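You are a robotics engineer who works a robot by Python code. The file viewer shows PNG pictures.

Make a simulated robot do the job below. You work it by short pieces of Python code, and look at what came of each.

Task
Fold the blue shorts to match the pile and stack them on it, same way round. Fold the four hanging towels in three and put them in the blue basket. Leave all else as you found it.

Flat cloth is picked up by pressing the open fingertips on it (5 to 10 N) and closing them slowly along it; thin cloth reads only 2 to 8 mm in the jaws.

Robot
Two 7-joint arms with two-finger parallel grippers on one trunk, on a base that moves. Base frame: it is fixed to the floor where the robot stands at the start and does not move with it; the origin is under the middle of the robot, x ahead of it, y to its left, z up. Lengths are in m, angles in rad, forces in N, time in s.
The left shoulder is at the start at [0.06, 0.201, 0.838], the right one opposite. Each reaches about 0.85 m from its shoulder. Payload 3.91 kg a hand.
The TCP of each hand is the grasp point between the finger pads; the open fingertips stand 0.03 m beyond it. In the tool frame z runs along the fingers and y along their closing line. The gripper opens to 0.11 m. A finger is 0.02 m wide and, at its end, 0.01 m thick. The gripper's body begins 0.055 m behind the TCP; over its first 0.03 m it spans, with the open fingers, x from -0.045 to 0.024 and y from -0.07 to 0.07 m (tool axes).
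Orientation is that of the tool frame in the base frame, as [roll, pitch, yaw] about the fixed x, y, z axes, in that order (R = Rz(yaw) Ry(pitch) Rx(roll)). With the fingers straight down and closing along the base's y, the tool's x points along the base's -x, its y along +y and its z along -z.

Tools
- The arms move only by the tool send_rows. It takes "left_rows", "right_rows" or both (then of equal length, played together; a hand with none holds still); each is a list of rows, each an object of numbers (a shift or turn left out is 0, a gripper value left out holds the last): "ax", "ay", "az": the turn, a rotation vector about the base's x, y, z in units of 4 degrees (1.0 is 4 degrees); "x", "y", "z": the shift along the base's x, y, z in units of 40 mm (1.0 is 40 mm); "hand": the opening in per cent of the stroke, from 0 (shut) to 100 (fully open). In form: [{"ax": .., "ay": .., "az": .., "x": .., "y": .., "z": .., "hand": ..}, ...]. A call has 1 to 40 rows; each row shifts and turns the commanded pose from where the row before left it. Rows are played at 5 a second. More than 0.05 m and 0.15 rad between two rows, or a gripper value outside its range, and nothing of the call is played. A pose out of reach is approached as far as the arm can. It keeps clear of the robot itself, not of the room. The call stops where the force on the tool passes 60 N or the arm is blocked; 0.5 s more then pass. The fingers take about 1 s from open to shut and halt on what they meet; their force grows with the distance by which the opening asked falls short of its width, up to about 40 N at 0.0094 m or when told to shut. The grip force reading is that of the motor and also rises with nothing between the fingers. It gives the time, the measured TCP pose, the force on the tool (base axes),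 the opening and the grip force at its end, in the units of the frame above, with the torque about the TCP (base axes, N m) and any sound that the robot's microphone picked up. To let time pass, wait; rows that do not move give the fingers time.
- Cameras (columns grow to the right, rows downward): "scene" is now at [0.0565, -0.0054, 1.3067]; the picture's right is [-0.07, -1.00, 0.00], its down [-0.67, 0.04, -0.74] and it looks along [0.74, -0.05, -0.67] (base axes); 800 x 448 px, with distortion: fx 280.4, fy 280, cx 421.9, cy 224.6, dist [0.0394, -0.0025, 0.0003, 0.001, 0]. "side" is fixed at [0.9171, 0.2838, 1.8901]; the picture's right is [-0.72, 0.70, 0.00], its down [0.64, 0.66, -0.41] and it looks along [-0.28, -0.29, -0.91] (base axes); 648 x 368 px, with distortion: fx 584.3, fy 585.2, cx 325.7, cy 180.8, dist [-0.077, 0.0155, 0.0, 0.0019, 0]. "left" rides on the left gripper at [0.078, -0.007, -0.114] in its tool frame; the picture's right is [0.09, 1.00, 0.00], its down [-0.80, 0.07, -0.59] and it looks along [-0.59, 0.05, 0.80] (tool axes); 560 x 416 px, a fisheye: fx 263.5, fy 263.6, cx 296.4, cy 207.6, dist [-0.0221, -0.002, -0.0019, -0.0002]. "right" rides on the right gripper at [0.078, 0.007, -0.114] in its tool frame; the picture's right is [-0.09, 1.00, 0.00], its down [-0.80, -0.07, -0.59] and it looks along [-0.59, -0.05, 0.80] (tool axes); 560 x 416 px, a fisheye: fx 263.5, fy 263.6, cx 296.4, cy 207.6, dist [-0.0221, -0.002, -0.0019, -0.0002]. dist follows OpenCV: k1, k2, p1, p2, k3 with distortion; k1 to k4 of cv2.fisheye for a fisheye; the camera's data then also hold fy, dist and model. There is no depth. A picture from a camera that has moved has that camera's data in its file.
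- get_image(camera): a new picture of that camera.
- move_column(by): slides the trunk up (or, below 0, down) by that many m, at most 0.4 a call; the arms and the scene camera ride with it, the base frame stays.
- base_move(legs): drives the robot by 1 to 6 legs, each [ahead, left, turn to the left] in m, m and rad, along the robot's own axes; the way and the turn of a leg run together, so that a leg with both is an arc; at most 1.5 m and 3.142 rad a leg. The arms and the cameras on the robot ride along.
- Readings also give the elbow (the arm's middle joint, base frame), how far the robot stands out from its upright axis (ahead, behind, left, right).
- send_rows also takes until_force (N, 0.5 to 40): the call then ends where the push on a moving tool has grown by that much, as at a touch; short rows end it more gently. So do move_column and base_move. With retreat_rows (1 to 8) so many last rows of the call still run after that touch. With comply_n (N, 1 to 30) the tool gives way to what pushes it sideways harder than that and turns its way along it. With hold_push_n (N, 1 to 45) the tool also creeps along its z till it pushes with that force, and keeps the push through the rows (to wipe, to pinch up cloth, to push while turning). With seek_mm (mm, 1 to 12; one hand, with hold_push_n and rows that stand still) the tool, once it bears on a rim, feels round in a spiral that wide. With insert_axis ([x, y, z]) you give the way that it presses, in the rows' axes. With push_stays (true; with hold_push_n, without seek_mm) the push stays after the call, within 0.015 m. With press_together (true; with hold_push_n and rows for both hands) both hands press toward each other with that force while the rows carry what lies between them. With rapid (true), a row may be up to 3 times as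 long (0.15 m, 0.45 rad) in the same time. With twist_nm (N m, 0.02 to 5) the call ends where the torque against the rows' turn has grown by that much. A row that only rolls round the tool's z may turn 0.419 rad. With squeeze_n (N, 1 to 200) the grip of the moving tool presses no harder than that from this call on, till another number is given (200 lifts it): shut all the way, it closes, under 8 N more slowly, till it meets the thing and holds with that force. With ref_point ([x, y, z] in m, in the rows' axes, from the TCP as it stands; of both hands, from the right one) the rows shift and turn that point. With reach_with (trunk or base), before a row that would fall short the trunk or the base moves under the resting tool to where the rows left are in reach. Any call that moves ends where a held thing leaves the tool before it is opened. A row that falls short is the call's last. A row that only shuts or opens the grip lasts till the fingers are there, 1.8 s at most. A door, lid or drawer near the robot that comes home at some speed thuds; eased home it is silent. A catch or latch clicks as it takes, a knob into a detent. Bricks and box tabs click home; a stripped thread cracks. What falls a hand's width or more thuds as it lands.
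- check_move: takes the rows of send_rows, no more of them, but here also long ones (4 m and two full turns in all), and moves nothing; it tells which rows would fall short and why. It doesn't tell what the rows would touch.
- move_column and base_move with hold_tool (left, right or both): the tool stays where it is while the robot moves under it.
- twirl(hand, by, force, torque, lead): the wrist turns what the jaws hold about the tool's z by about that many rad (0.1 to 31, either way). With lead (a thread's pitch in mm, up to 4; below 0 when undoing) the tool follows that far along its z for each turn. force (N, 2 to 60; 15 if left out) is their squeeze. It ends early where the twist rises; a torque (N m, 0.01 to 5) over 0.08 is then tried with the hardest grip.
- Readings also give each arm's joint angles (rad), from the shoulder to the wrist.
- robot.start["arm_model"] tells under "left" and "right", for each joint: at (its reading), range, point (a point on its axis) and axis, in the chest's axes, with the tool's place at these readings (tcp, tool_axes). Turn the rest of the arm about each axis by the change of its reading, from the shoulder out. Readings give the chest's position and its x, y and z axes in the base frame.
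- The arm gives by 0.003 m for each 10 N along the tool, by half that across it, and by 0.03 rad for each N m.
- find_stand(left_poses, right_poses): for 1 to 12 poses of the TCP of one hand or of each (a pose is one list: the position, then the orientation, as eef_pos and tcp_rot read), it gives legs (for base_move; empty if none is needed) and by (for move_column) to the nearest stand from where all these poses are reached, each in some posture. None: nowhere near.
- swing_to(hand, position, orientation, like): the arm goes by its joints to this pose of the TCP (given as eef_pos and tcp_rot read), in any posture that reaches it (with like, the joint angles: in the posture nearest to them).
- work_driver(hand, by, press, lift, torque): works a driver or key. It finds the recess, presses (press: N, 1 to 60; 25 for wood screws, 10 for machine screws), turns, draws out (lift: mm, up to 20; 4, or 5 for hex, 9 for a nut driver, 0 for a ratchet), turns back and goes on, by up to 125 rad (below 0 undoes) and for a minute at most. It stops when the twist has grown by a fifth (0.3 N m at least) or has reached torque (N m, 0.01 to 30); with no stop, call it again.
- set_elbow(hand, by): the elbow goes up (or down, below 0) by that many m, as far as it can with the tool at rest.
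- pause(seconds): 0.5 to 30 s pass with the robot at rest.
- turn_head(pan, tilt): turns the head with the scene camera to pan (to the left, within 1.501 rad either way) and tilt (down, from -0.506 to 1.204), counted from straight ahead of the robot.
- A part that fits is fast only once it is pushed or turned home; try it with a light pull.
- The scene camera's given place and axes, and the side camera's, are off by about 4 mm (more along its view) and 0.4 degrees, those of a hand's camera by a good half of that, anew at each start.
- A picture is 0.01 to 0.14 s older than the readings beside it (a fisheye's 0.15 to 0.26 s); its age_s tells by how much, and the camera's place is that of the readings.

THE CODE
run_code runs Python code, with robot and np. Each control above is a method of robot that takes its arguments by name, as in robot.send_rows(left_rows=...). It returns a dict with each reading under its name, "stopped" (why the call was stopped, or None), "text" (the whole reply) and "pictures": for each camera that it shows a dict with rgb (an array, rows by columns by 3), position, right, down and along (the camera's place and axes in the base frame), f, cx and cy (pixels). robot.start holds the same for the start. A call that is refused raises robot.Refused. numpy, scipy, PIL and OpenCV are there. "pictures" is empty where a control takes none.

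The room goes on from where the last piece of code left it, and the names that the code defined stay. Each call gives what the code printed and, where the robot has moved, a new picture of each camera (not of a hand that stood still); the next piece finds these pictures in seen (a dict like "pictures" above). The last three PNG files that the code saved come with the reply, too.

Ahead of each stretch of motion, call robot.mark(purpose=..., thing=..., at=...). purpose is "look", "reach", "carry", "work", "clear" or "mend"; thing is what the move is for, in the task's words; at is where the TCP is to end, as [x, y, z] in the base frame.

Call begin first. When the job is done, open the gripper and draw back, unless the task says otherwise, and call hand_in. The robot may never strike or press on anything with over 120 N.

Request:
begin()

```text
The code runs in /workdir/runs/start0.
time: 0.0
left_eef_pos: [0.5193, 0.2497, 0.9232]
left_tcp_rot: [3.142, -0.002, -3.142]
left_wrist_force: [0.0, 0.0, 0.0]
left_wrist_torque: [0.0, 0.0, 0.0]
left_opening: 0.1102
left_grasp_force: 0.0
left_joint angles: [-0.164, 0.457, -0.075, 1.157, -0.316, 1.564, 0.105]
left_elbow: [0.207, 0.282, 1.132]
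right_eef_pos: [0.4158, -0.1611, 1.0009]
right_tcp_rot: [-3.142, 0.0, -3.14]
right_wrist_force: [0.0, 0.0, 0.0]
right_wrist_torque: [0.0, 0.0, 0.0]
right_opening: 0.1102
right_grasp_force: 0.1
right_joint angles: [-0.347, 0.234, 0.113, 1.328, -0.344, 1.731, 0.428]
right_elbow: [0.134, -0.289, 1.156]
trunk travel left (down, up): [-0.282, 0.308]
robot x, y, heading: [0.0006, -0.0011, 0.001]
stands out: [0.56, 0.29, 0.35, 0.36]
chest position: [0.0015, 0.0001, 0.8382]
chest axes: [[1.0, 0.0, -0.0018], [0.0, 1.0, -0.0001], [0.0018, 0.0001, 1.0]]
head pan, tilt: [-0.066, 0.738]
at 0 s; pictures: scene, right, left, side
```

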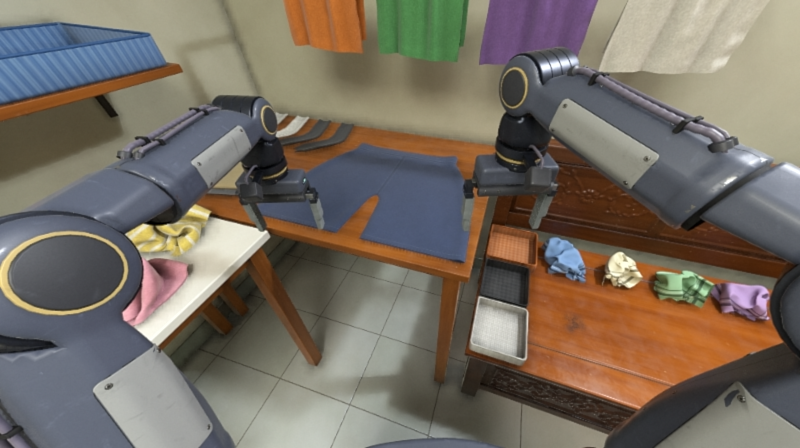

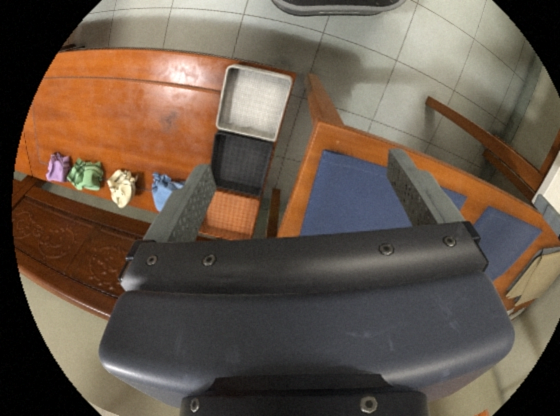

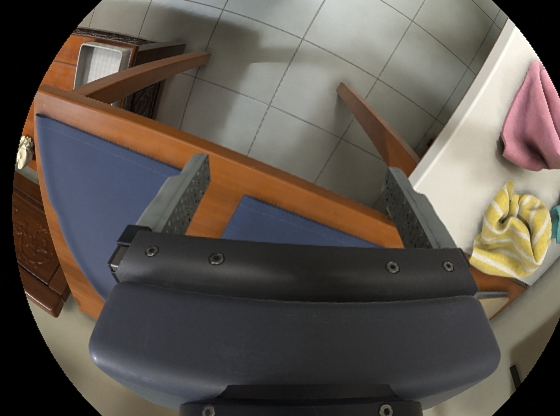

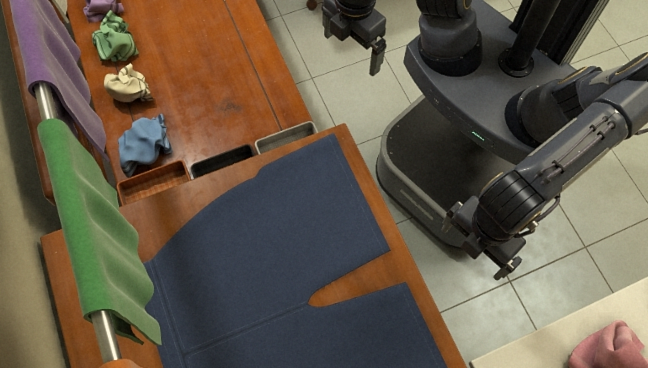

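```python
import numpy as np, cv2, os
from PIL import Image
print(robot.start.keys())
for k,v in robot.start['pictures'].items():
    print(k,{a:(b if a!='rgb' else b.shape) for a,b in v.items()})
print(robot.start['arm_model'])
def save(p,name,scale=2,crop=None):
    im=p['rgb'] if isinstance(p,dict) else p
    if crop: im=im[crop[1]:crop[3],crop[0]:crop[2]]
    Image.fromarray(np.ascontiguousarray(im)).resize((int(im.shape[1]*scale),int(im.shape[0]*scale)),Image.LANCZOS).save(name)
save(robot.start['pictures']['scene'],'s.png',2)
save(robot.start['pictures']['side'],'d.png',2)
print([m for m in dir(robot) if not m.startswith('_')])
```

```text
dict_keys(['stopped', 'text', 'time', 'left_eef_pos', 'left_tcp_rot', 'left_wrist_force', 'left_wrist_torque', 'left_opening', 'left_grasp_force', 'left_joint angles', 'left_elbow', 'right_eef_pos', 'right_tcp_rot', 'right_wrist_force', 'right_wrist_torque', 'right_opening', 'right_grasp_force', 'right_joint angles', 'right_elbow', 'trunk travel left (down, up)', 'robot x, y, heading', 'stands out', 'chest position', 'chest axes', 'head pan, tilt', 'pictures', 'arm_model'])
scene {'position': array([ 0.0565, -0.0054,  1.3067]), 'right': array([-6.650e-02, -9.978e-01,  2.000e-04]), 'down': array([-0.6727,  0.0447, -0.7385]), 'along': array([ 0.7369, -0.0493, -0.6742]), 'f': 280.4, 'cx': 421.9, 'cy': 224.6, 'fy': 280.0, 'dist': array([ 0.0394, -0.0025,  0.0003,  0.001 ,  0.    ]), 'model': 'radial', 'age_s': 0.038, 'rgb': (448, 800, 3)}
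right {'position': array([ 0.3383, -0.154 ,  1.1146]), 'right': array([ 8.620e-02,  9.963e-01, -8.000e-04]), 'down': array([ 0.8014, -0.0688,  0.5943]), 'along': array([ 0.5919, -0.0518, -0.8044]), 'f': 263.5, 'cx': 296.4, 'cy': 207.6, 'fy': 263.6, 'dist': array([-0.0221, -0.002 , -0.0019, -0.0002]), 'model': 'fisheye', 'age_s': 0.18, 'rgb': (416, 560, 3)}
left {'position': array([0.4416, 0.2431, 1.037 ]), 'right': array([-8.86e-02,  9.96e-01, -8.00e-04]), 'down': array([0.8019, 0.0718, 0.5931]), 'along': array([ 0.5908,  0.0518, -0.8051]), 'f': 263.5, 'cx': 296.4, 'cy': 207.6, 'fy': 263.6, 'dist': array([-0.0221, -0.002 , -0.0019, -0.0002]), 'model': 'fisheye', 'age_s': 0.159, 'rgb': (416, 560, 3)}
side {'position': array([0.9171, 0.2838, 1.8901]), 'right': array([-0.7186,  0.6954,  0.    ]), 'down': array([ 0.6357,  0.6569, -0.4054]), 'along': array([-0.2819, -0.2913, -0.9141]), 'f': 584.3, 'cx': 325.7, 'cy': 180.8, 'fy': 585.2, 'dist': array([-0.077 ,  0.0155,  0.    ,  0.0019,  0.    ]), 'model': 'radial', 'age_s': 0.048, 'rgb': (368, 648, 3)}
{'left': {'at': [-0.16458, 0.45745, -0.07435, 1.15715, -0.31556, 1.56312, 0.10507], 'range': [[-2.25147, 2.25147], [-1.46608, 2.05949], [-2.56563, 2.56563], [0.03491, 2.6529], [-2.86234, 2.86234], [-2.00713, 2.00713], [-3.00197, 3.00197]], 'point': [[0.0588, 0.1461, -0.1508], [0.0585, 0.2013, 0.0004], [0.1025, 0.2256, 0.0884], [0.2052, 0.2823, 0.2939], [0.3045, 0.2718, 0.2933], [0.5155, 0.2495, 0.2922], [0.5157, 0.2495, 0.2222]], 'axis': [[-0.0017, 0.3428, 0.9394], [0.1645, 0.9267, -0.3379], [-0.4342, -0.2396, -0.8684], [0.0982, 0.9457, -0.31], [-0.9945, 0.105, 0.0053], [0.105, 0.9945, 0.0003], [-0.0023, -0.0001, 1.0]], 'slides': [False, False, False, False, False, False, False], 'tcp': [0.516, 0.2495, 0.0872], 'tool_axes': [[-1.0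, 0.0001, -0.0023], [0.0001, 1.0, 0.0001], [0.0023, 0.0001, -1.0]]}, 'right': {'at': [-0.3468, 0.23335, 0.11275, 1.3275, -0.34366, 1.73137, 0.42726], 'range': [[-2.25147, 2.25147], [-1.46608, 2.05949], [-2.56563, 2.56563], [0.03491, 2.6529], [-2.86234, 2.86234], [-2.00713, 2.00713], [-3.00197, 3.00197]], 'point': [[0.0588, -0.1463, -0.1509], [0.0585, -0.2015, 0.0003], [0.0804, -0.2279, 0.0957], [0.1314, -0.2894, 0.3184], [0.221, -0.2484, 0.3348], [0.4114, -0.1615, 0.3694], [0.4117, -0.1614, 0.2994]], 'axis': [[0.0017, 0.343, -0.9393], [-0.3404, 0.8834, 0.322], [0.2158, -0.2599, 0.9412], [-0.4413, 0.8339, 0.3314], [0.8974, 0.4099, 0.1634], [-0.4154, 0.9097, -0.0011], [0.0036, 0.0005, -1.0]], 'slides': [False, False, False, False, False, False, False], 'tcp': [0.4121, -0.1614, 0.1644], 'tool_axes': [[-1.0, -0.0011, -0.0036], [-0.0011, 1.0, 0.0005], [0.0036, 0.0005, -1.0]]}}
['Refused', 'start']
at 0 s; pictures: s.png, d.png
```

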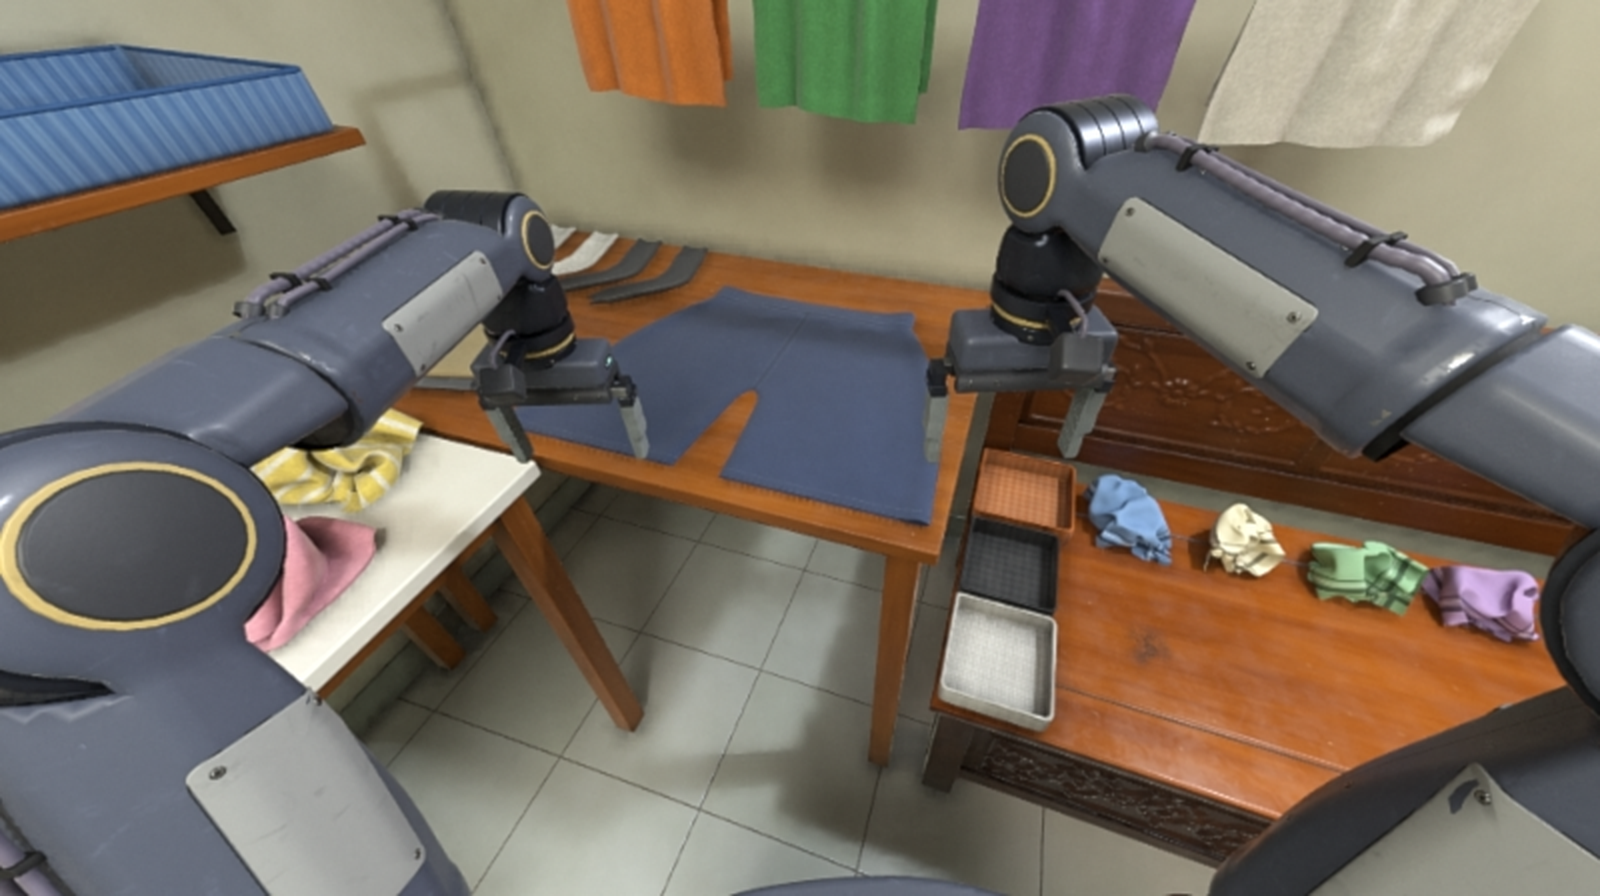

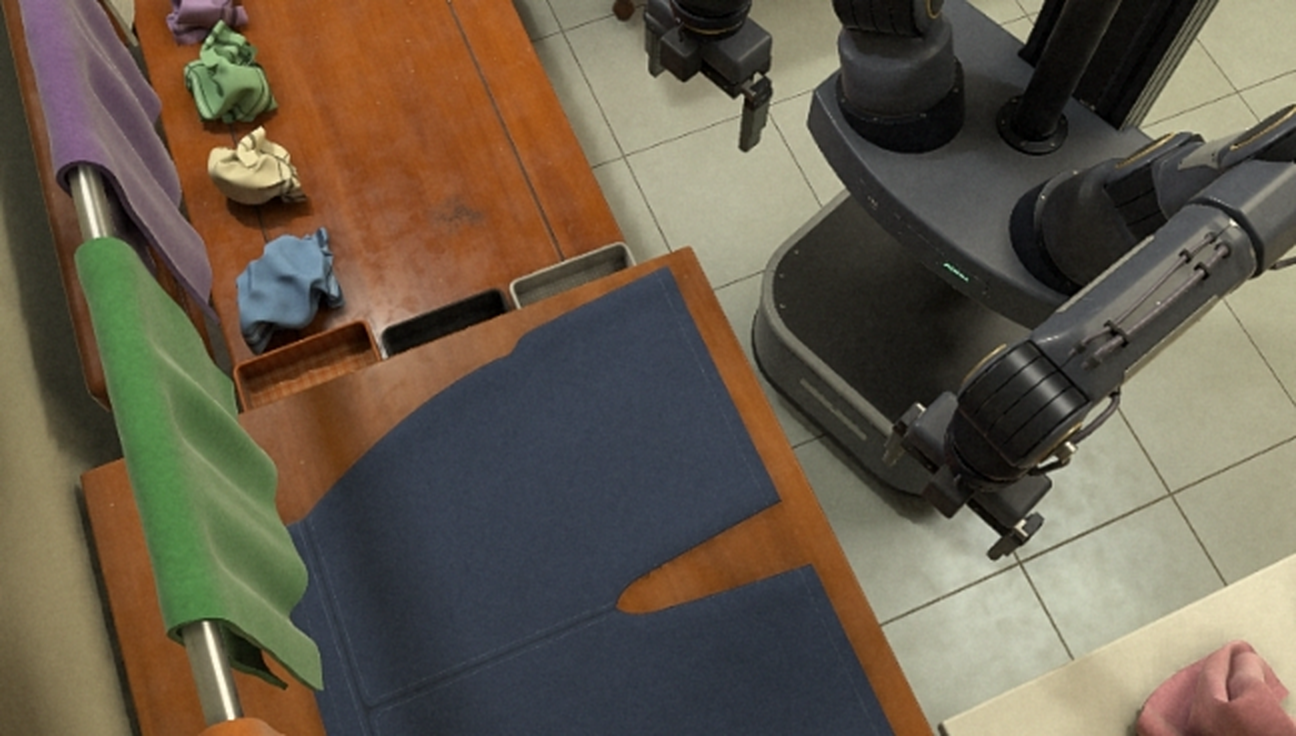

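```python
from scipy.spatial.transform import Rotation as Rot
def Kof(p): return np.array([[p['f'],0,p['cx']],[0,p.get('fy',p['f']),p['cy']],[0,0,1.]])
def Rof(p): return np.array([p['right'],p['down'],p['along']]).T
def ray(p,uv):
    uv=np.array(uv,float).reshape(-1,1,2)
    if p['model']=='fisheye': n=cv2.fisheye.undistortPoints(uv,Kof(p),np.array(p['dist'],float))
    else: n=cv2.undistortPointsIter(uv,Kof(p),np.array(p['dist'],float),None,None,(3,100,1e-9))
    n=n.reshape(-1,2); d=np.c_[n,np.ones(len(n))]@Rof(p).T
    return d/np.linalg.norm(d,axis=1,keepdims=True)
def onz(p,uv,z):
    d=ray(p,uv); o=np.array(p['position']); return (o+d*((z-o[2])/d[:,2])[:,None]).squeeze()
def onplane(p,uv,pt,n):
    d=ray(p,uv); o=np.array(p['position']); n=np.array(n); return (o+d*(((np.array(pt)-o)@n)/(d@n))[:,None]).squeeze()
def proj(p,X):
    X=np.array(X,float).reshape(-1,3); c=(X-p['position'])@Rof(p)
    if p['model']=='fisheye':
        r=np.hypot(c[:,0],c[:,1])+1e-12; th=np.arctan2(r,c[:,2]); k=p['dist']
        td=th*(1+k[0]*th**2+k[1]*th**4+k[2]*th**6+k[3]*th**8)
        return np.c_[p['f']*td*c[:,0]/r+p['cx'],p['fy']*td*c[:,1]/r+p['cy']].squeeze()
    u,_=cv2.projectPoints(c.reshape(-1,1,3),np.zeros(3),np.zeros(3),Kof(p),np.array(p['dist'],float))
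    u=u.reshape(-1,2); u[c[:,2]<0.02]=-1e4
    return u.squeeze()
def tri(*obs):
    A=np.zeros((3,3));b=np.zeros(3);L=[]
    for p,uv in obs:
        d=ray(p,uv)[0];M=np.eye(3)-np.outer(d,d);A+=M;b+=M@p['position'];L.append((M,p['position']))
    X=np.linalg.solve(A,b); return X,[round(float(np.linalg.norm(M@(X-o))),4) for M,o in L]
np.set_printoptions(precision=4,suppress=True,linewidth=160)
S0=robot.start['pictures']['scene'];D0=robot.start['pictures']['side'];L0=robot.start['pictures']['left'];R0=robot.start['pictures']['right']
for nm,a,b in [('tablecorner',(938,556),(692,247)),('hemR outer',(930,524),(669,266)),('hemR inner',(720,476),(780,500)),('hemL inner',(675,464),(812,564)),('crotch',(752,391),(617,604))]:
    print(nm,tri((S0,np.array(a)/2-.25),(D0,np.array(b)/2-.25)))
robot.mark(purpose='look',thing='hanging towels, blue basket and the pile')
r=robot.turn_head(pan=-0.1,tilt=0.1); S1=r['pictures'].get('scene') or robot.get_image(camera='scene')['pictures']['scene']
save(S1,'a.png',2)
r=robot.turn_head(pan=0.85,tilt=0.45); S2=r['pictures'].get('scene') or robot.get_image(camera='scene')['pictures']['scene']
save(S2,'b.png',2)
print(r['text'])
```

```text
tablecorner (array([ 0.4466, -0.1399,  0.7759]), [0.0005, 0.0005])
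hemR outer (array([ 0.4855, -0.1364,  0.7871]), [0.0006, 0.0006])
hemR inner (array([0.5885, 0.1242, 0.7826]), [0.0013, 0.0013])
hemL inner (array([0.614 , 0.1883, 0.7835]), [0.0034, 0.0034])
crotch (array([0.7744, 0.09  , 0.7834]), [0.0013, 0.0013])
time: 3.1
left_eef_pos: [0.5193, 0.25, 0.9235]
left_tcp_rot: [3.142, -0.002, -3.142]
left_wrist_force: [0.2, 0.1, 0.0]
left_wrist_torque: [-0.01, 0.02, 0.0]
left_opening: 0.1102
left_grasp_force: 0.1
left_joint angles: [-0.164, 0.457, -0.075, 1.155, -0.316, 1.566, 0.105]
left_elbow: [0.207, 0.282, 1.132]
right_eef_pos: [0.4158, -0.1609, 1.0008]
right_tcp_rot: [-3.142, -0.002, -3.14]
right_wrist_force: [-0.2, 0.2, -0.1]
right_wrist_torque: [-0.03, -0.03, -0.01]
right_opening: 0.1102
right_grasp_force: 0.0
right_joint angles: [-0.347, 0.234, 0.113, 1.326, -0.344, 1.733, 0.428]
right_elbow: [0.134, -0.289, 1.156]
trunk travel left (down, up): [-0.282, 0.308]
robot x, y, heading: [0.0006, -0.0011, 0.001]
stands out: [0.56, 0.29, 0.35, 0.36]
chest position: [0.0015, 0.0001, 0.8382]
chest axes: [[1.0, 0.0, -0.0018], [0.0, 1.0, -0.0001], [0.0018, 0.0001, 1.0]]
head pan, tilt: [0.848, 0.449]
at 3 s; pictures: scene, side, a.png, b.png
```

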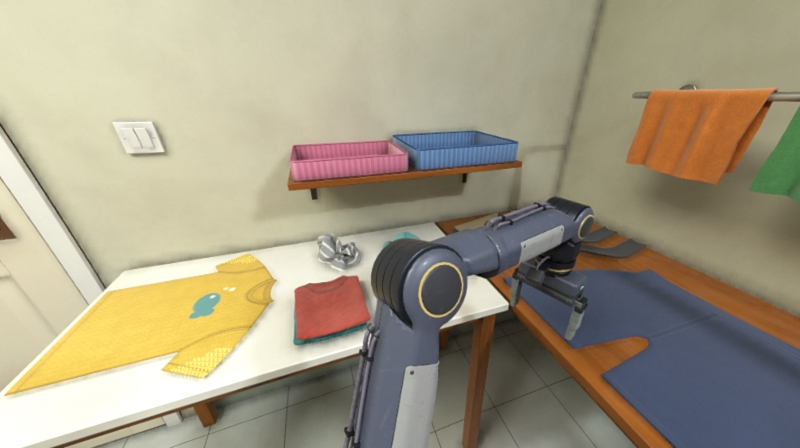

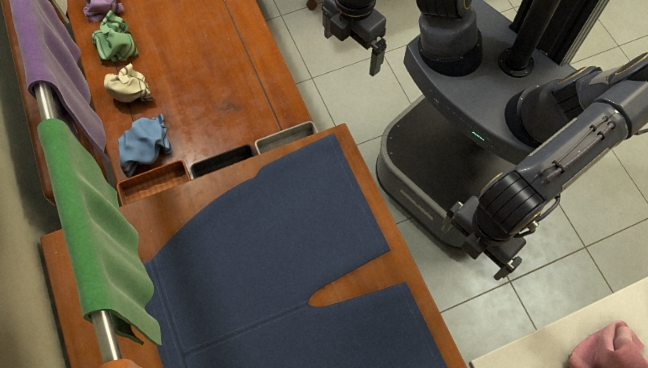

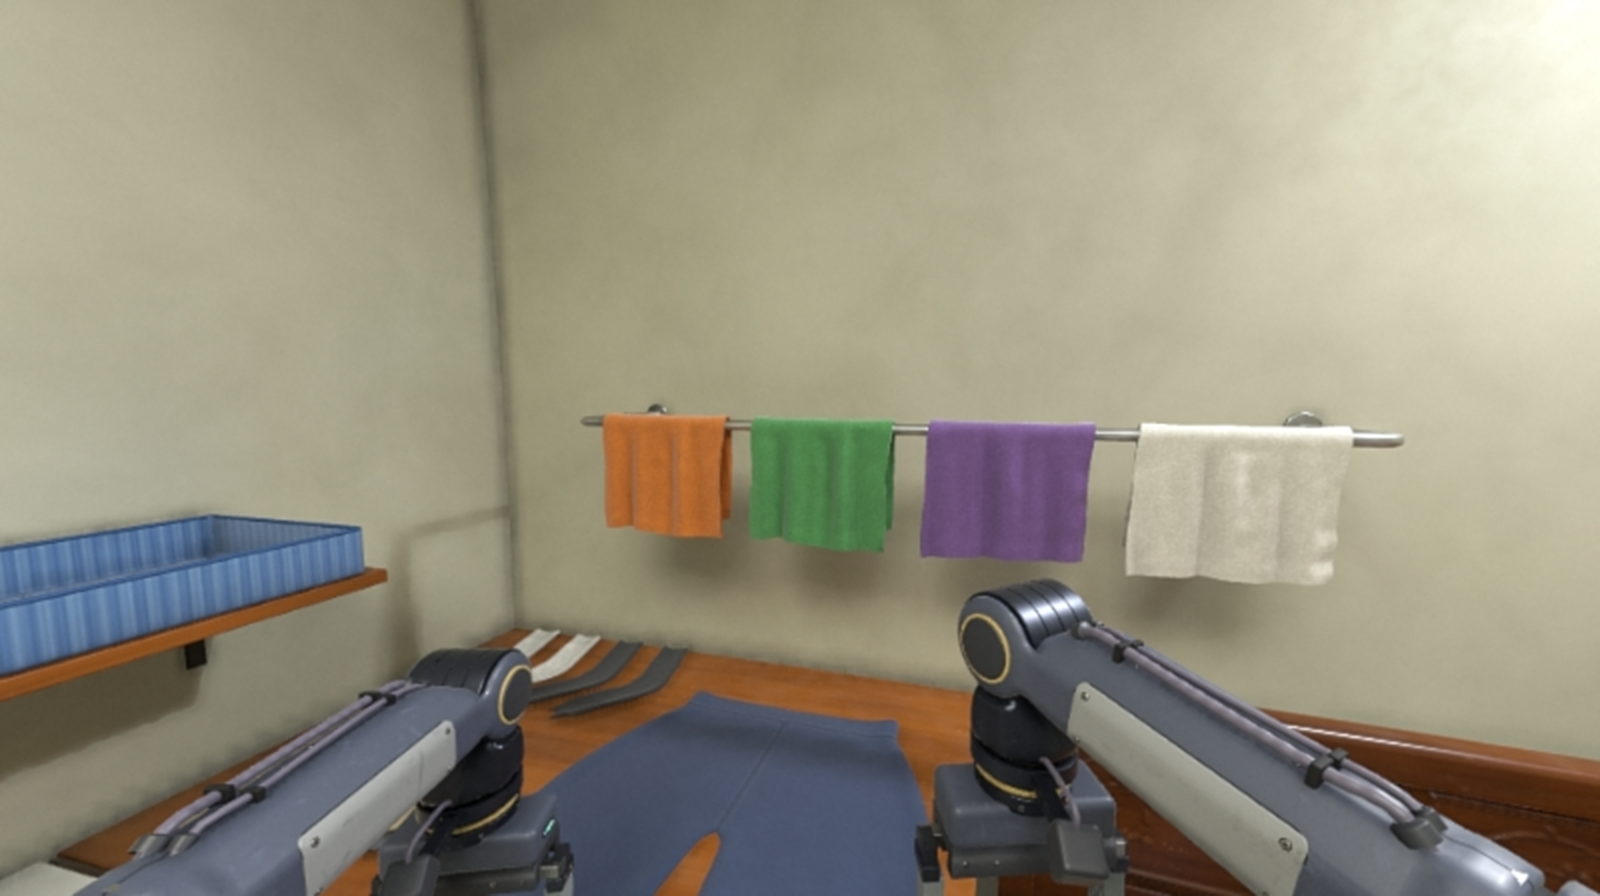

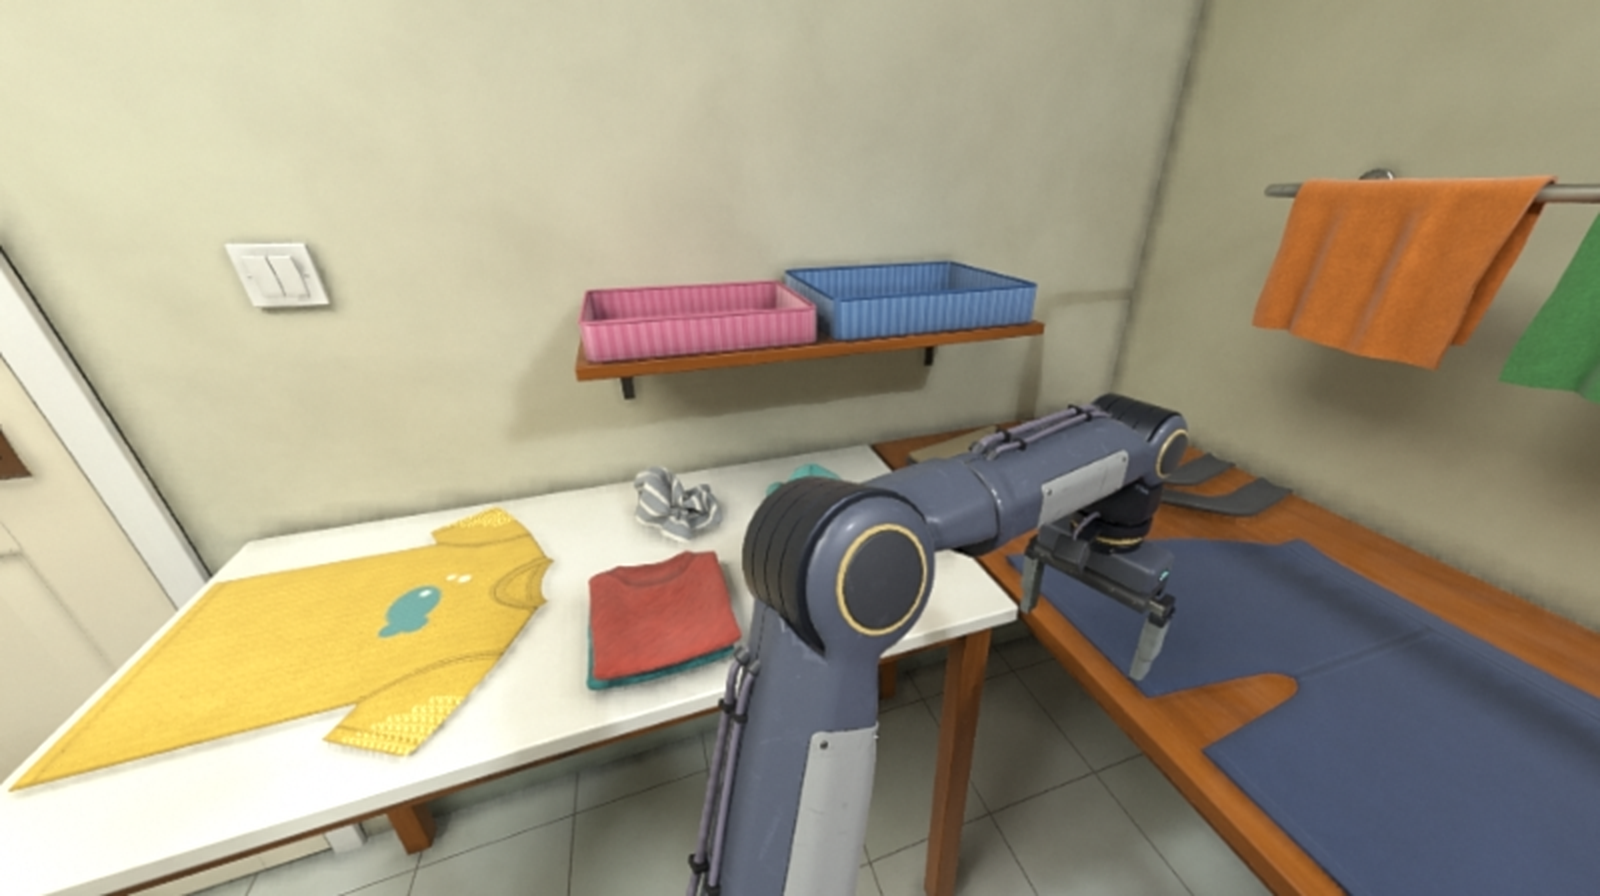

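```python
def ortho(p,z,xr,yr,res=0.002,T=None):
    # picture: up = +x, left = +y ; T optional (origin, angle) frame
    xs=np.arange(xr[1],xr[0],-res); ys=np.arange(yr[1],yr[0],-res)
    X,Y=np.meshgrid(xs,ys,indexing='ij'); P=np.c_[X.ravel(),Y.ravel(),np.full(X.size,z)]
    if T is not None: P=T(P)
    u=proj(p,P).astype(np.float32).reshape(X.shape+(2,))
    c=(P-p['position'])@Rof(p); bad=(c[:,2]<0.02)|((np.hypot(c[:,0],c[:,1])/np.maximum(c[:,2],1e-3)>(2.2 if p['f']<400 else 0.8))&(p['model']!='fisheye'))
    im=cv2.remap(p['rgb'],u[...,0],u[...,1],cv2.INTER_CUBIC); im[bad.reshape(X.shape)]=0
    return im
def grid(im,xr,yr,res,step=0.1):
    im=im.copy(); ov=im.copy()
    for x in np.arange(np.ceil(xr[0]/step-1e-6)*step,xr[1],step):
        r=int(round((xr[1]-x)/res)); cv2.line(ov,(0,r),(im.shape[1],r),(255,255,255),1)
    for y in np.arange(np.ceil(yr[0]/step-1e-6)*step,yr[1],step):
        c=int(round((yr[1]-y)/res)); cv2.line(ov,(c,0),(c,im.shape[0]),(255,255,255),1)
    im=cv2.addWeighted(im,.7,ov,.3,0)
    for x in np.arange(np.ceil(xr[0]/step-1e-6)*step,xr[1],step):
        r=int(round((xr[1]-x)/res)); cv2.putText(im,'%.2f'%x,(2,r-2),0,0.4,(0,255,255),1)
    for y in np.arange(np.ceil(yr[0]/step-1e-6)*step,yr[1],step):
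        c=int(round((yr[1]-y)/res)); cv2.putText(im,'%.2f'%y,(c+2,12),0,0.4,(0,255,255),1)
    return im
xr=(-0.5,1.6);yr=(-0.8,1.4)
Image.fromarray(grid(ortho(S0,0.782,xr,yr,0.002),xr,yr,0.002)).save('a.png')
Image.fromarray(grid(ortho(S2,0.782,xr,yr,0.002),xr,yr,0.002)).save('b.png')
save(R0,'c.png',5,(440,150,560,330))
```

```text
at 3 s; pictures: a.png, b.png, c.png
```

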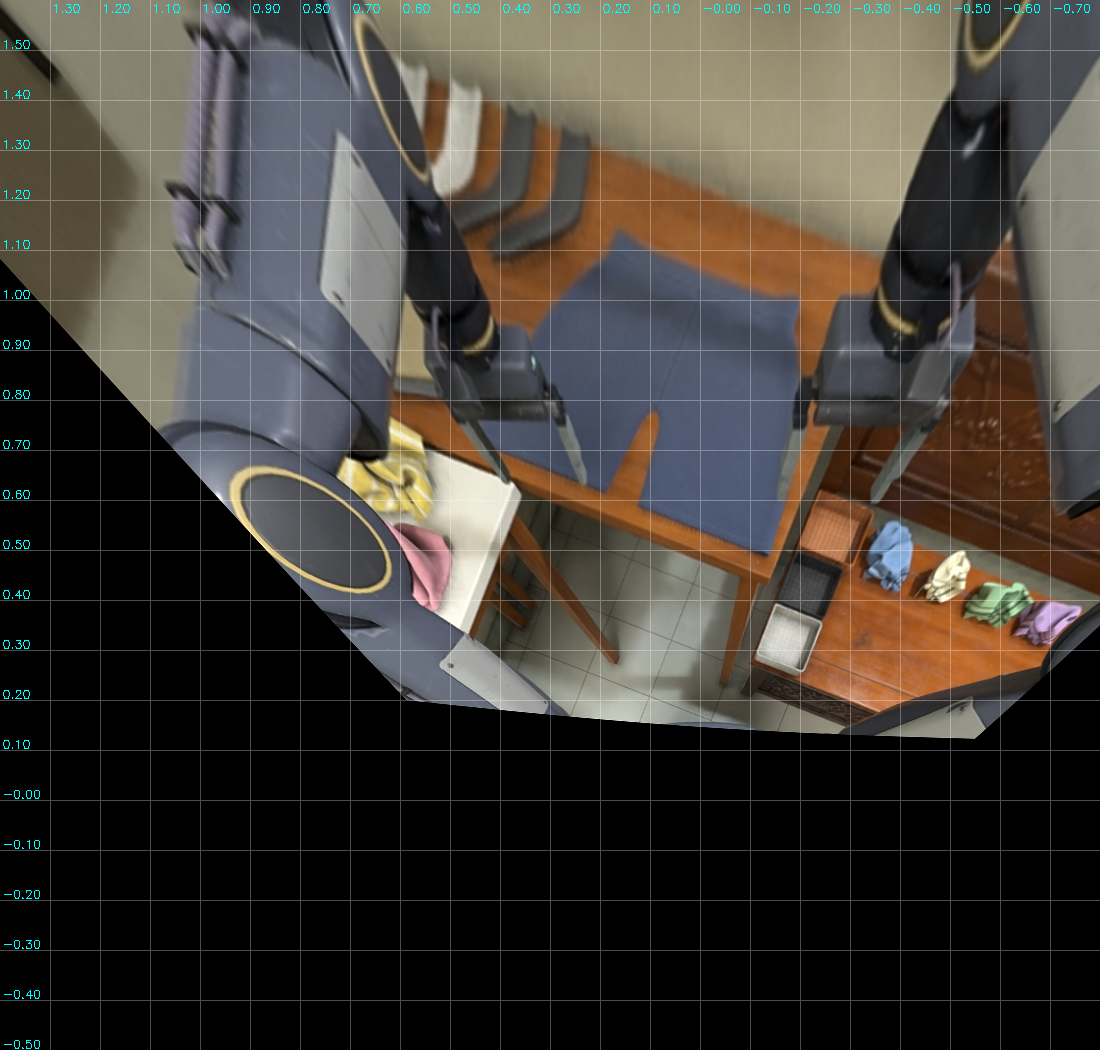

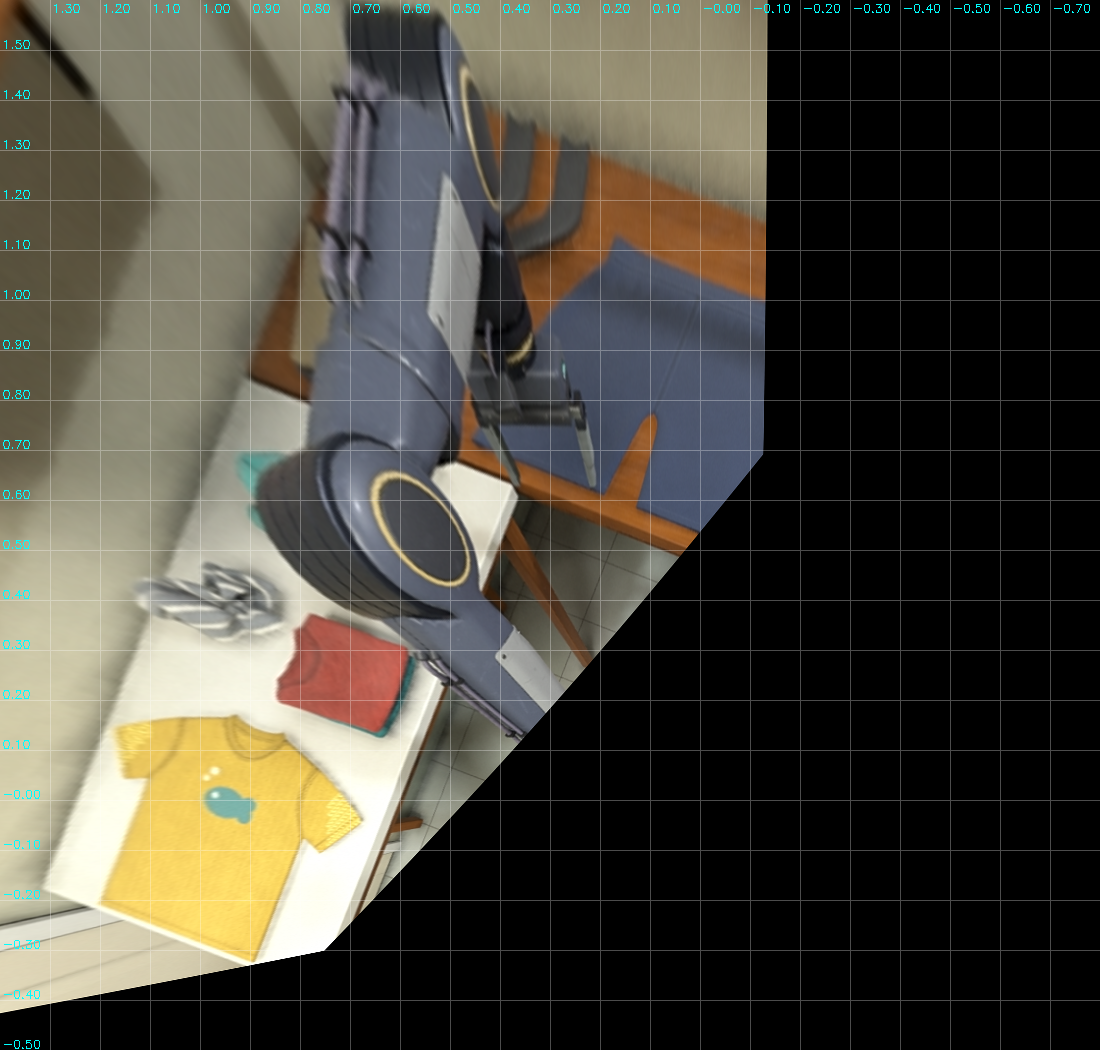

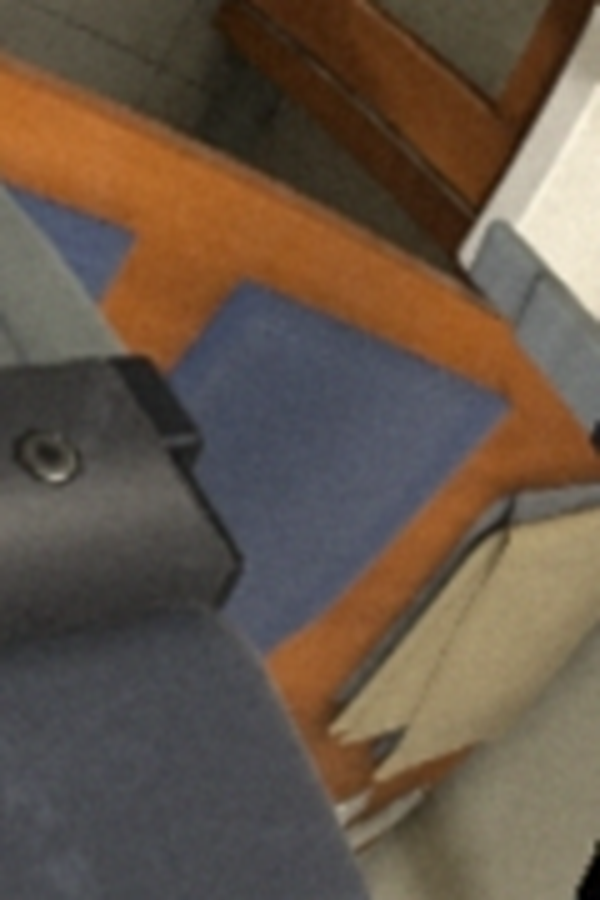

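```python
def h2(uv,s=2): return (np.array(uv,float)+.5)/s-.5
ZT=0.780
for nm,uv in [('FR',(692,247)),('BR',(81,474)),('front far',(930,730))]: print(nm,onz(D0,h2(uv),ZT))
for nm,uv in [('FR',(938,556)),('front L',(415,414)),('back',(700,250)),('back R',(985,292))]: print('S0',nm,onz(S0,h2(uv),ZT))
for nm,uv in [('front a',(1320,893)),('front b',(1022,612)),('FL',(872,444)),('white corner',(1018,606)),('white front',(80,893))]: print('S2',nm,onz(S2,h2(uv),ZT))
print('white corner',tri((S0,h2((538,466))),(D0,h2((940,724)))))
for nm,uv in [('wood leg',(880,765)),('white leg',(632,730)),('bench leg',(938,792))]: print(nm,onz(S0,h2(uv),0))
for z in (0.1,0.2,0.3):
    print(z,[onz(D0,h2(uv),z)[:2] for uv in [(762,290),(790,232),(845,188),(900,470),(860,440),(780,370)]])
for z in (0.65,0.7): print(z,[onz(D0,h2(uv),z)[:2] for uv in [(812,95),(900,190),(1000,275),(1060,310)]], onz(S0,h2((880,878)),z))
# rail
print('green top right',tri((S1,h2((892,422))),(D0,h2((100,240)))))
print('green top left',tri((S1,h2((752,420))),(D0,h2((200,622)))))
print('green bottom left',tri((S1,h2((751,538))),(D0,h2((322,689)))))
print('green bottom right',tri((S1,h2((884,551))),(D0,h2((238,412)))))
print('purple top left',tri((S1,h2((930,422))),(D0,h2((80,163)))))
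print('purple bottom left',tri((S1,h2((921,556))),(D0,h2((210,303)))))
```

```text
FR [ 0.4484 -0.1379  0.78  ]
BR [ 1.079  -0.3849  0.78  ]
front far [0.6483 0.3738 0.78  ]
S0 FR [ 0.4438 -0.1394  0.78  ]
S0 front L [0.7517 0.5793 0.78  ]
S0 back [1.3231 0.2372 0.78  ]
S0 back R [ 1.0806 -0.3554  0.78  ]
S2 front a [0.5206 0.0178 0.78  ]
S2 front b [0.6286 0.368  0.78  ]
S2 FL [0.8568 0.9083 0.78  ]
S2 white corner [0.6351 0.3786 0.78  ]
S2 white front [-0.255   0.7128  0.78  ]
white corner (array([0.6364, 0.3755, 0.771 ]), [0.0022, 0.0022])
wood leg [ 0.4886 -0.11    0.    ]
white leg [0.5973 0.4293 0.    ]
bench leg [ 0.4317 -0.2229  0.    ]
0.1 [array([ 0.1343, -0.2523]), array([ 0.0154, -0.2975]), array([-0.1227, -0.2911]), array([0.2096, 0.1286]), array([0.2177, 0.049 ]), array([ 0.2212, -0.1274])]
0.2 [array([ 0.178 , -0.2223]), array([ 0.0658, -0.265 ]), array([-0.0646, -0.2589]), array([0.2491, 0.1373]), array([0.2568, 0.0621]), array([ 0.2601, -0.1044])]
0.3 [array([ 0.2217, -0.1924]), array([ 0.1162, -0.2325]), array([-0.0065, -0.2268]), array([0.2887, 0.146 ]), array([0.2959, 0.0752]), array([ 0.299 , -0.0815])]
0.65 [array([ 0.1219, -0.2392]), array([ 0.1493, -0.0648]), array([0.1527, 0.0983]), array([0.1374, 0.1784])] [ 0.1793 -0.0469  0.65  ]
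0.7 [array([ 0.154 , -0.2181]), array([ 0.1802, -0.0507]), array([0.1835, 0.1058]), array([0.1689, 0.1827])] [ 0.17   -0.0437  0.7   ]
green top right (array([ 0.9154, -0.168 ,  1.3216]), [0.0022, 0.0022])
green top left (array([0.9987, 0.0499, 1.321 ]), [0.0018, 0.0018])
green bottom left (array([0.9946, 0.0564, 1.123 ]), [0.0003, 0.0003])
green bottom right (array([ 0.9196, -0.1505,  1.1134]), [0.0063, 0.0063])
purple top left (array([ 0.8956, -0.2219,  1.322 ]), [0.0016, 0.0016])
purple bottom left (array([ 0.8841, -0.2142,  1.1222]), [0.0087, 0.0087])
at 3 s; pictures: none, as the robot has not moved
```

```python
O=np.array([0.446,-0.138,0]); HD=-0.374
RT=Rot.from_euler('z',HD).as_matrix()
def W(p): return np.array(p,float)@RT.T+O      # table frame -> base
def T(p): return (np.array(p,float)-O)@RT      # base -> table frame
last=r
def base_T(r=None):
    x,y,h=(r or last)['robot x, y, heading']; q=T([x,y,0]); return np.array([q[0],q[1],h-HD])
def leg_to(u,v,dh=0):
    x,y,h=last['robot x, y, heading']; g=W([u,v,0])[:2]-[x,y]; th=HD+dh-h
    a=-(h+th/2); c,s=np.cos(a),np.sin(a); k=1 if abs(th)<1e-4 else (th/2)/np.sin(th/2)
    return [float(k*(c*g[0]-s*g[1])),float(k*(s*g[0]+c*g[1])),float(th)]
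def pic(c): return robot.get_image(camera=c)['pictures'][c]
def omap(p,name,ur=(-0.1,0.75),vr=(-0.1,1.2),z=ZT,res=0.001,step=0.05):
    im=grid(ortho(p,z,ur,vr,res,W),ur,vr,res,step)
    if name: Image.fromarray(im).save(name)
    return im
robot.mark(purpose='reach',thing='blue shorts',at=[float(a) for a in W([0.19,0.47,1.15])])
last=robot.move_column(by=0.24)
last=robot.base_move(legs=[leg_to(-0.33,0.22)])
print(last['text']); print(base_T())
S3=pic('scene'); save(S3,'a.png',2); omap(S3,'b.png')
```

```text
time: 8.5
left_eef_pos: [0.7915, 0.2323, 1.1641]
left_tcp_rot: [3.142, -0.002, 2.77]
left_wrist_force: [0.1, 0.4, -0.1]
left_wrist_torque: [-0.06, 0.02, -0.01]
left_opening: 0.1102
left_grasp_force: 0.1
left_joint angles: [-0.168, 0.454, -0.079, 1.159, -0.314, 1.564, 0.103]
left_elbow: [0.513, 0.376, 1.372]
right_eef_pos: [0.5459, -0.1132, 1.2412]
right_tcp_rot: [-3.142, 0.0, 2.77]
right_wrist_force: [0.0, -0.4, -0.2]
right_wrist_torque: [0.05, 0.0, 0.01]
right_opening: 0.1102
right_grasp_force: 0.0
right_joint angles: [-0.353, 0.23, 0.106, 1.328, -0.342, 1.733, 0.428]
right_elbow: [0.237, -0.129, 1.396]
trunk travel left (down, up): [-0.522, 0.068]
robot x, y, heading: [0.2195, 0.1877, -0.371]
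stands out: [0.56, 0.29, 0.34, 0.36]
chest position: [0.2195, 0.1875, 1.0777]
chest axes: [[0.9317, -0.3633, -0.0013], [0.3633, 0.9317, 0.0005], [0.001, -0.0009, 1.0]]
head pan, tilt: [0.848, 0.449]
[-0.3298  0.2204  0.003 ]
at 8 s; pictures: scene, right, left, side, a.png, b.png
```

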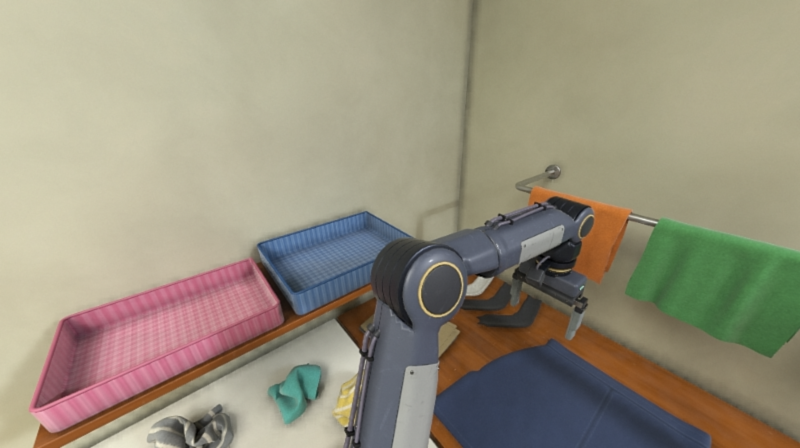

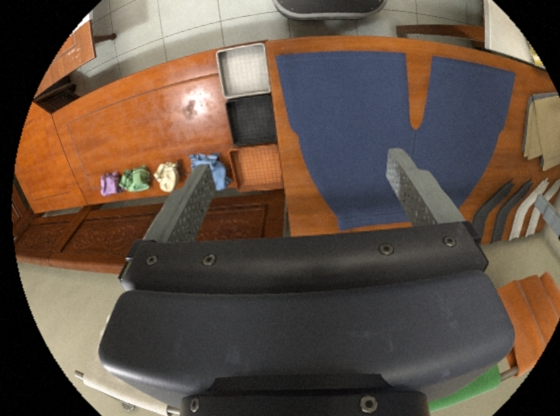

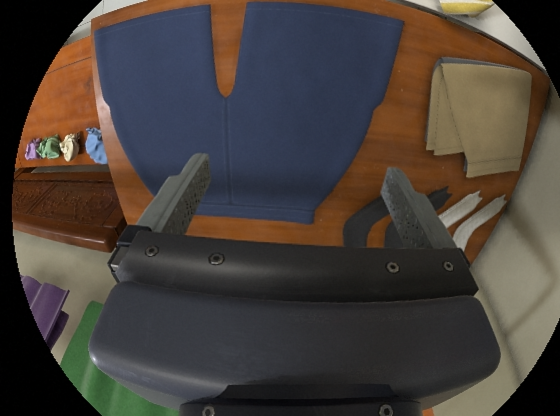

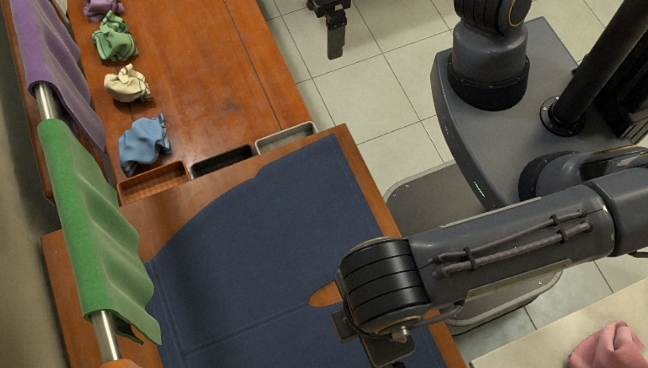

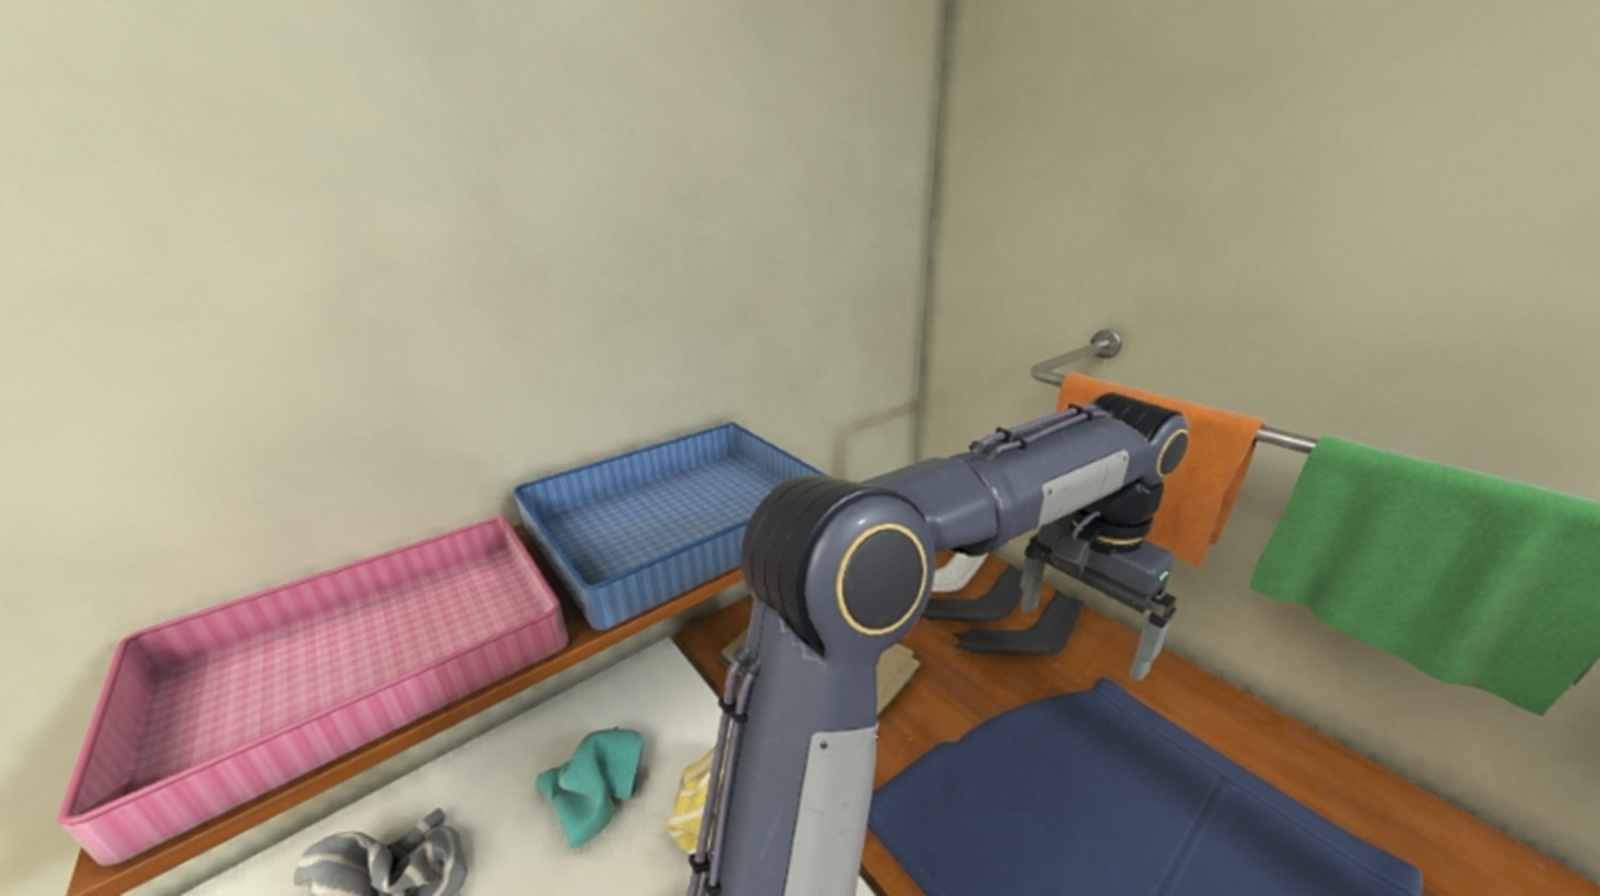

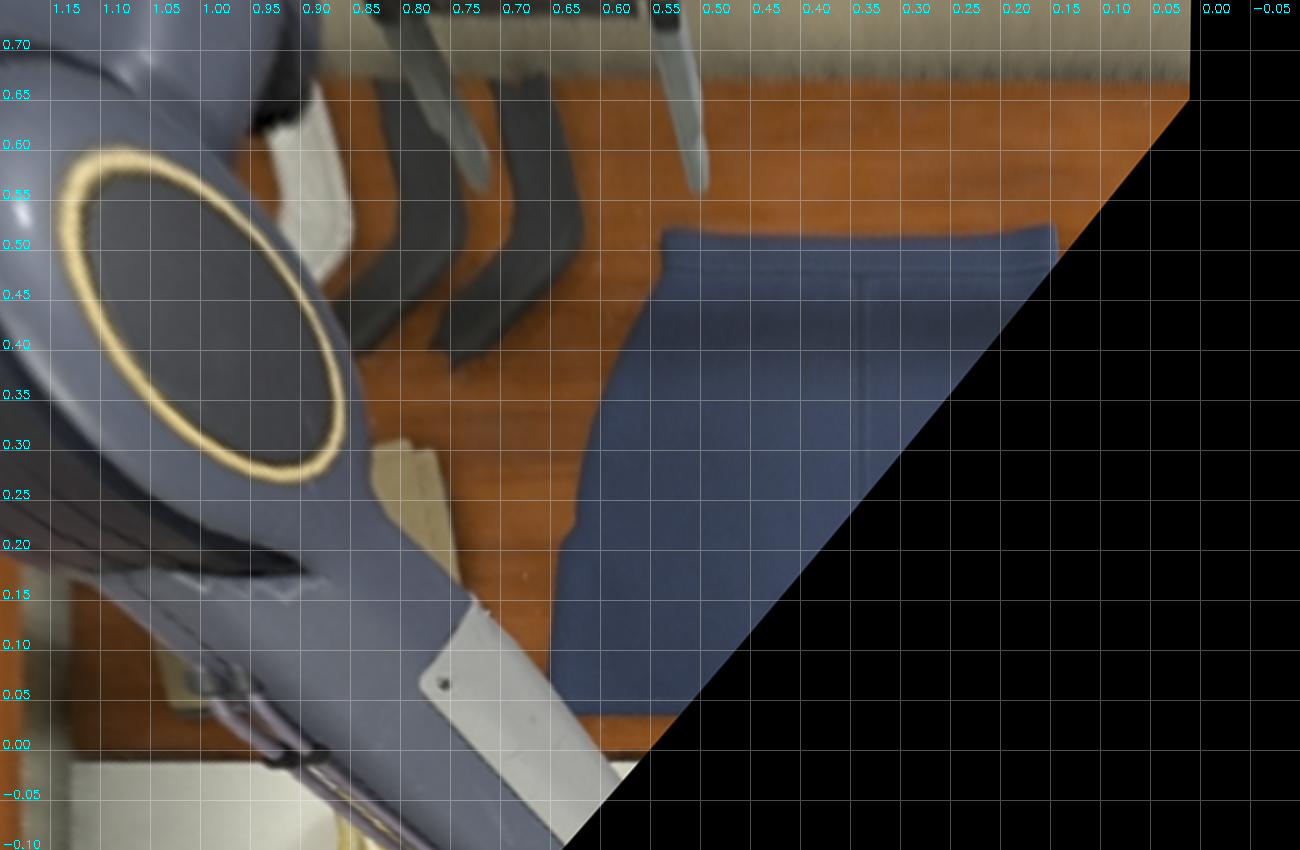

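```python
L3=pic('left');R3=pic('right');D3=pic('side')
def avg(c,n=6):
    ps=[pic(c) for _ in range(n)]; p=dict(ps[0]); p['rgb']=np.mean([q['rgb'].astype(float) for q in ps],0).round().astype(np.uint8); return p
L3=avg('left'); R3=avg('right')
save(L3,'a.png',8,(410,40,550,195))
omap(L3,'b.png')
save(R3,'c.png',10,(505,75,560,180))
```

```text
at 8 s; pictures: a.png, b.png, c.png
```

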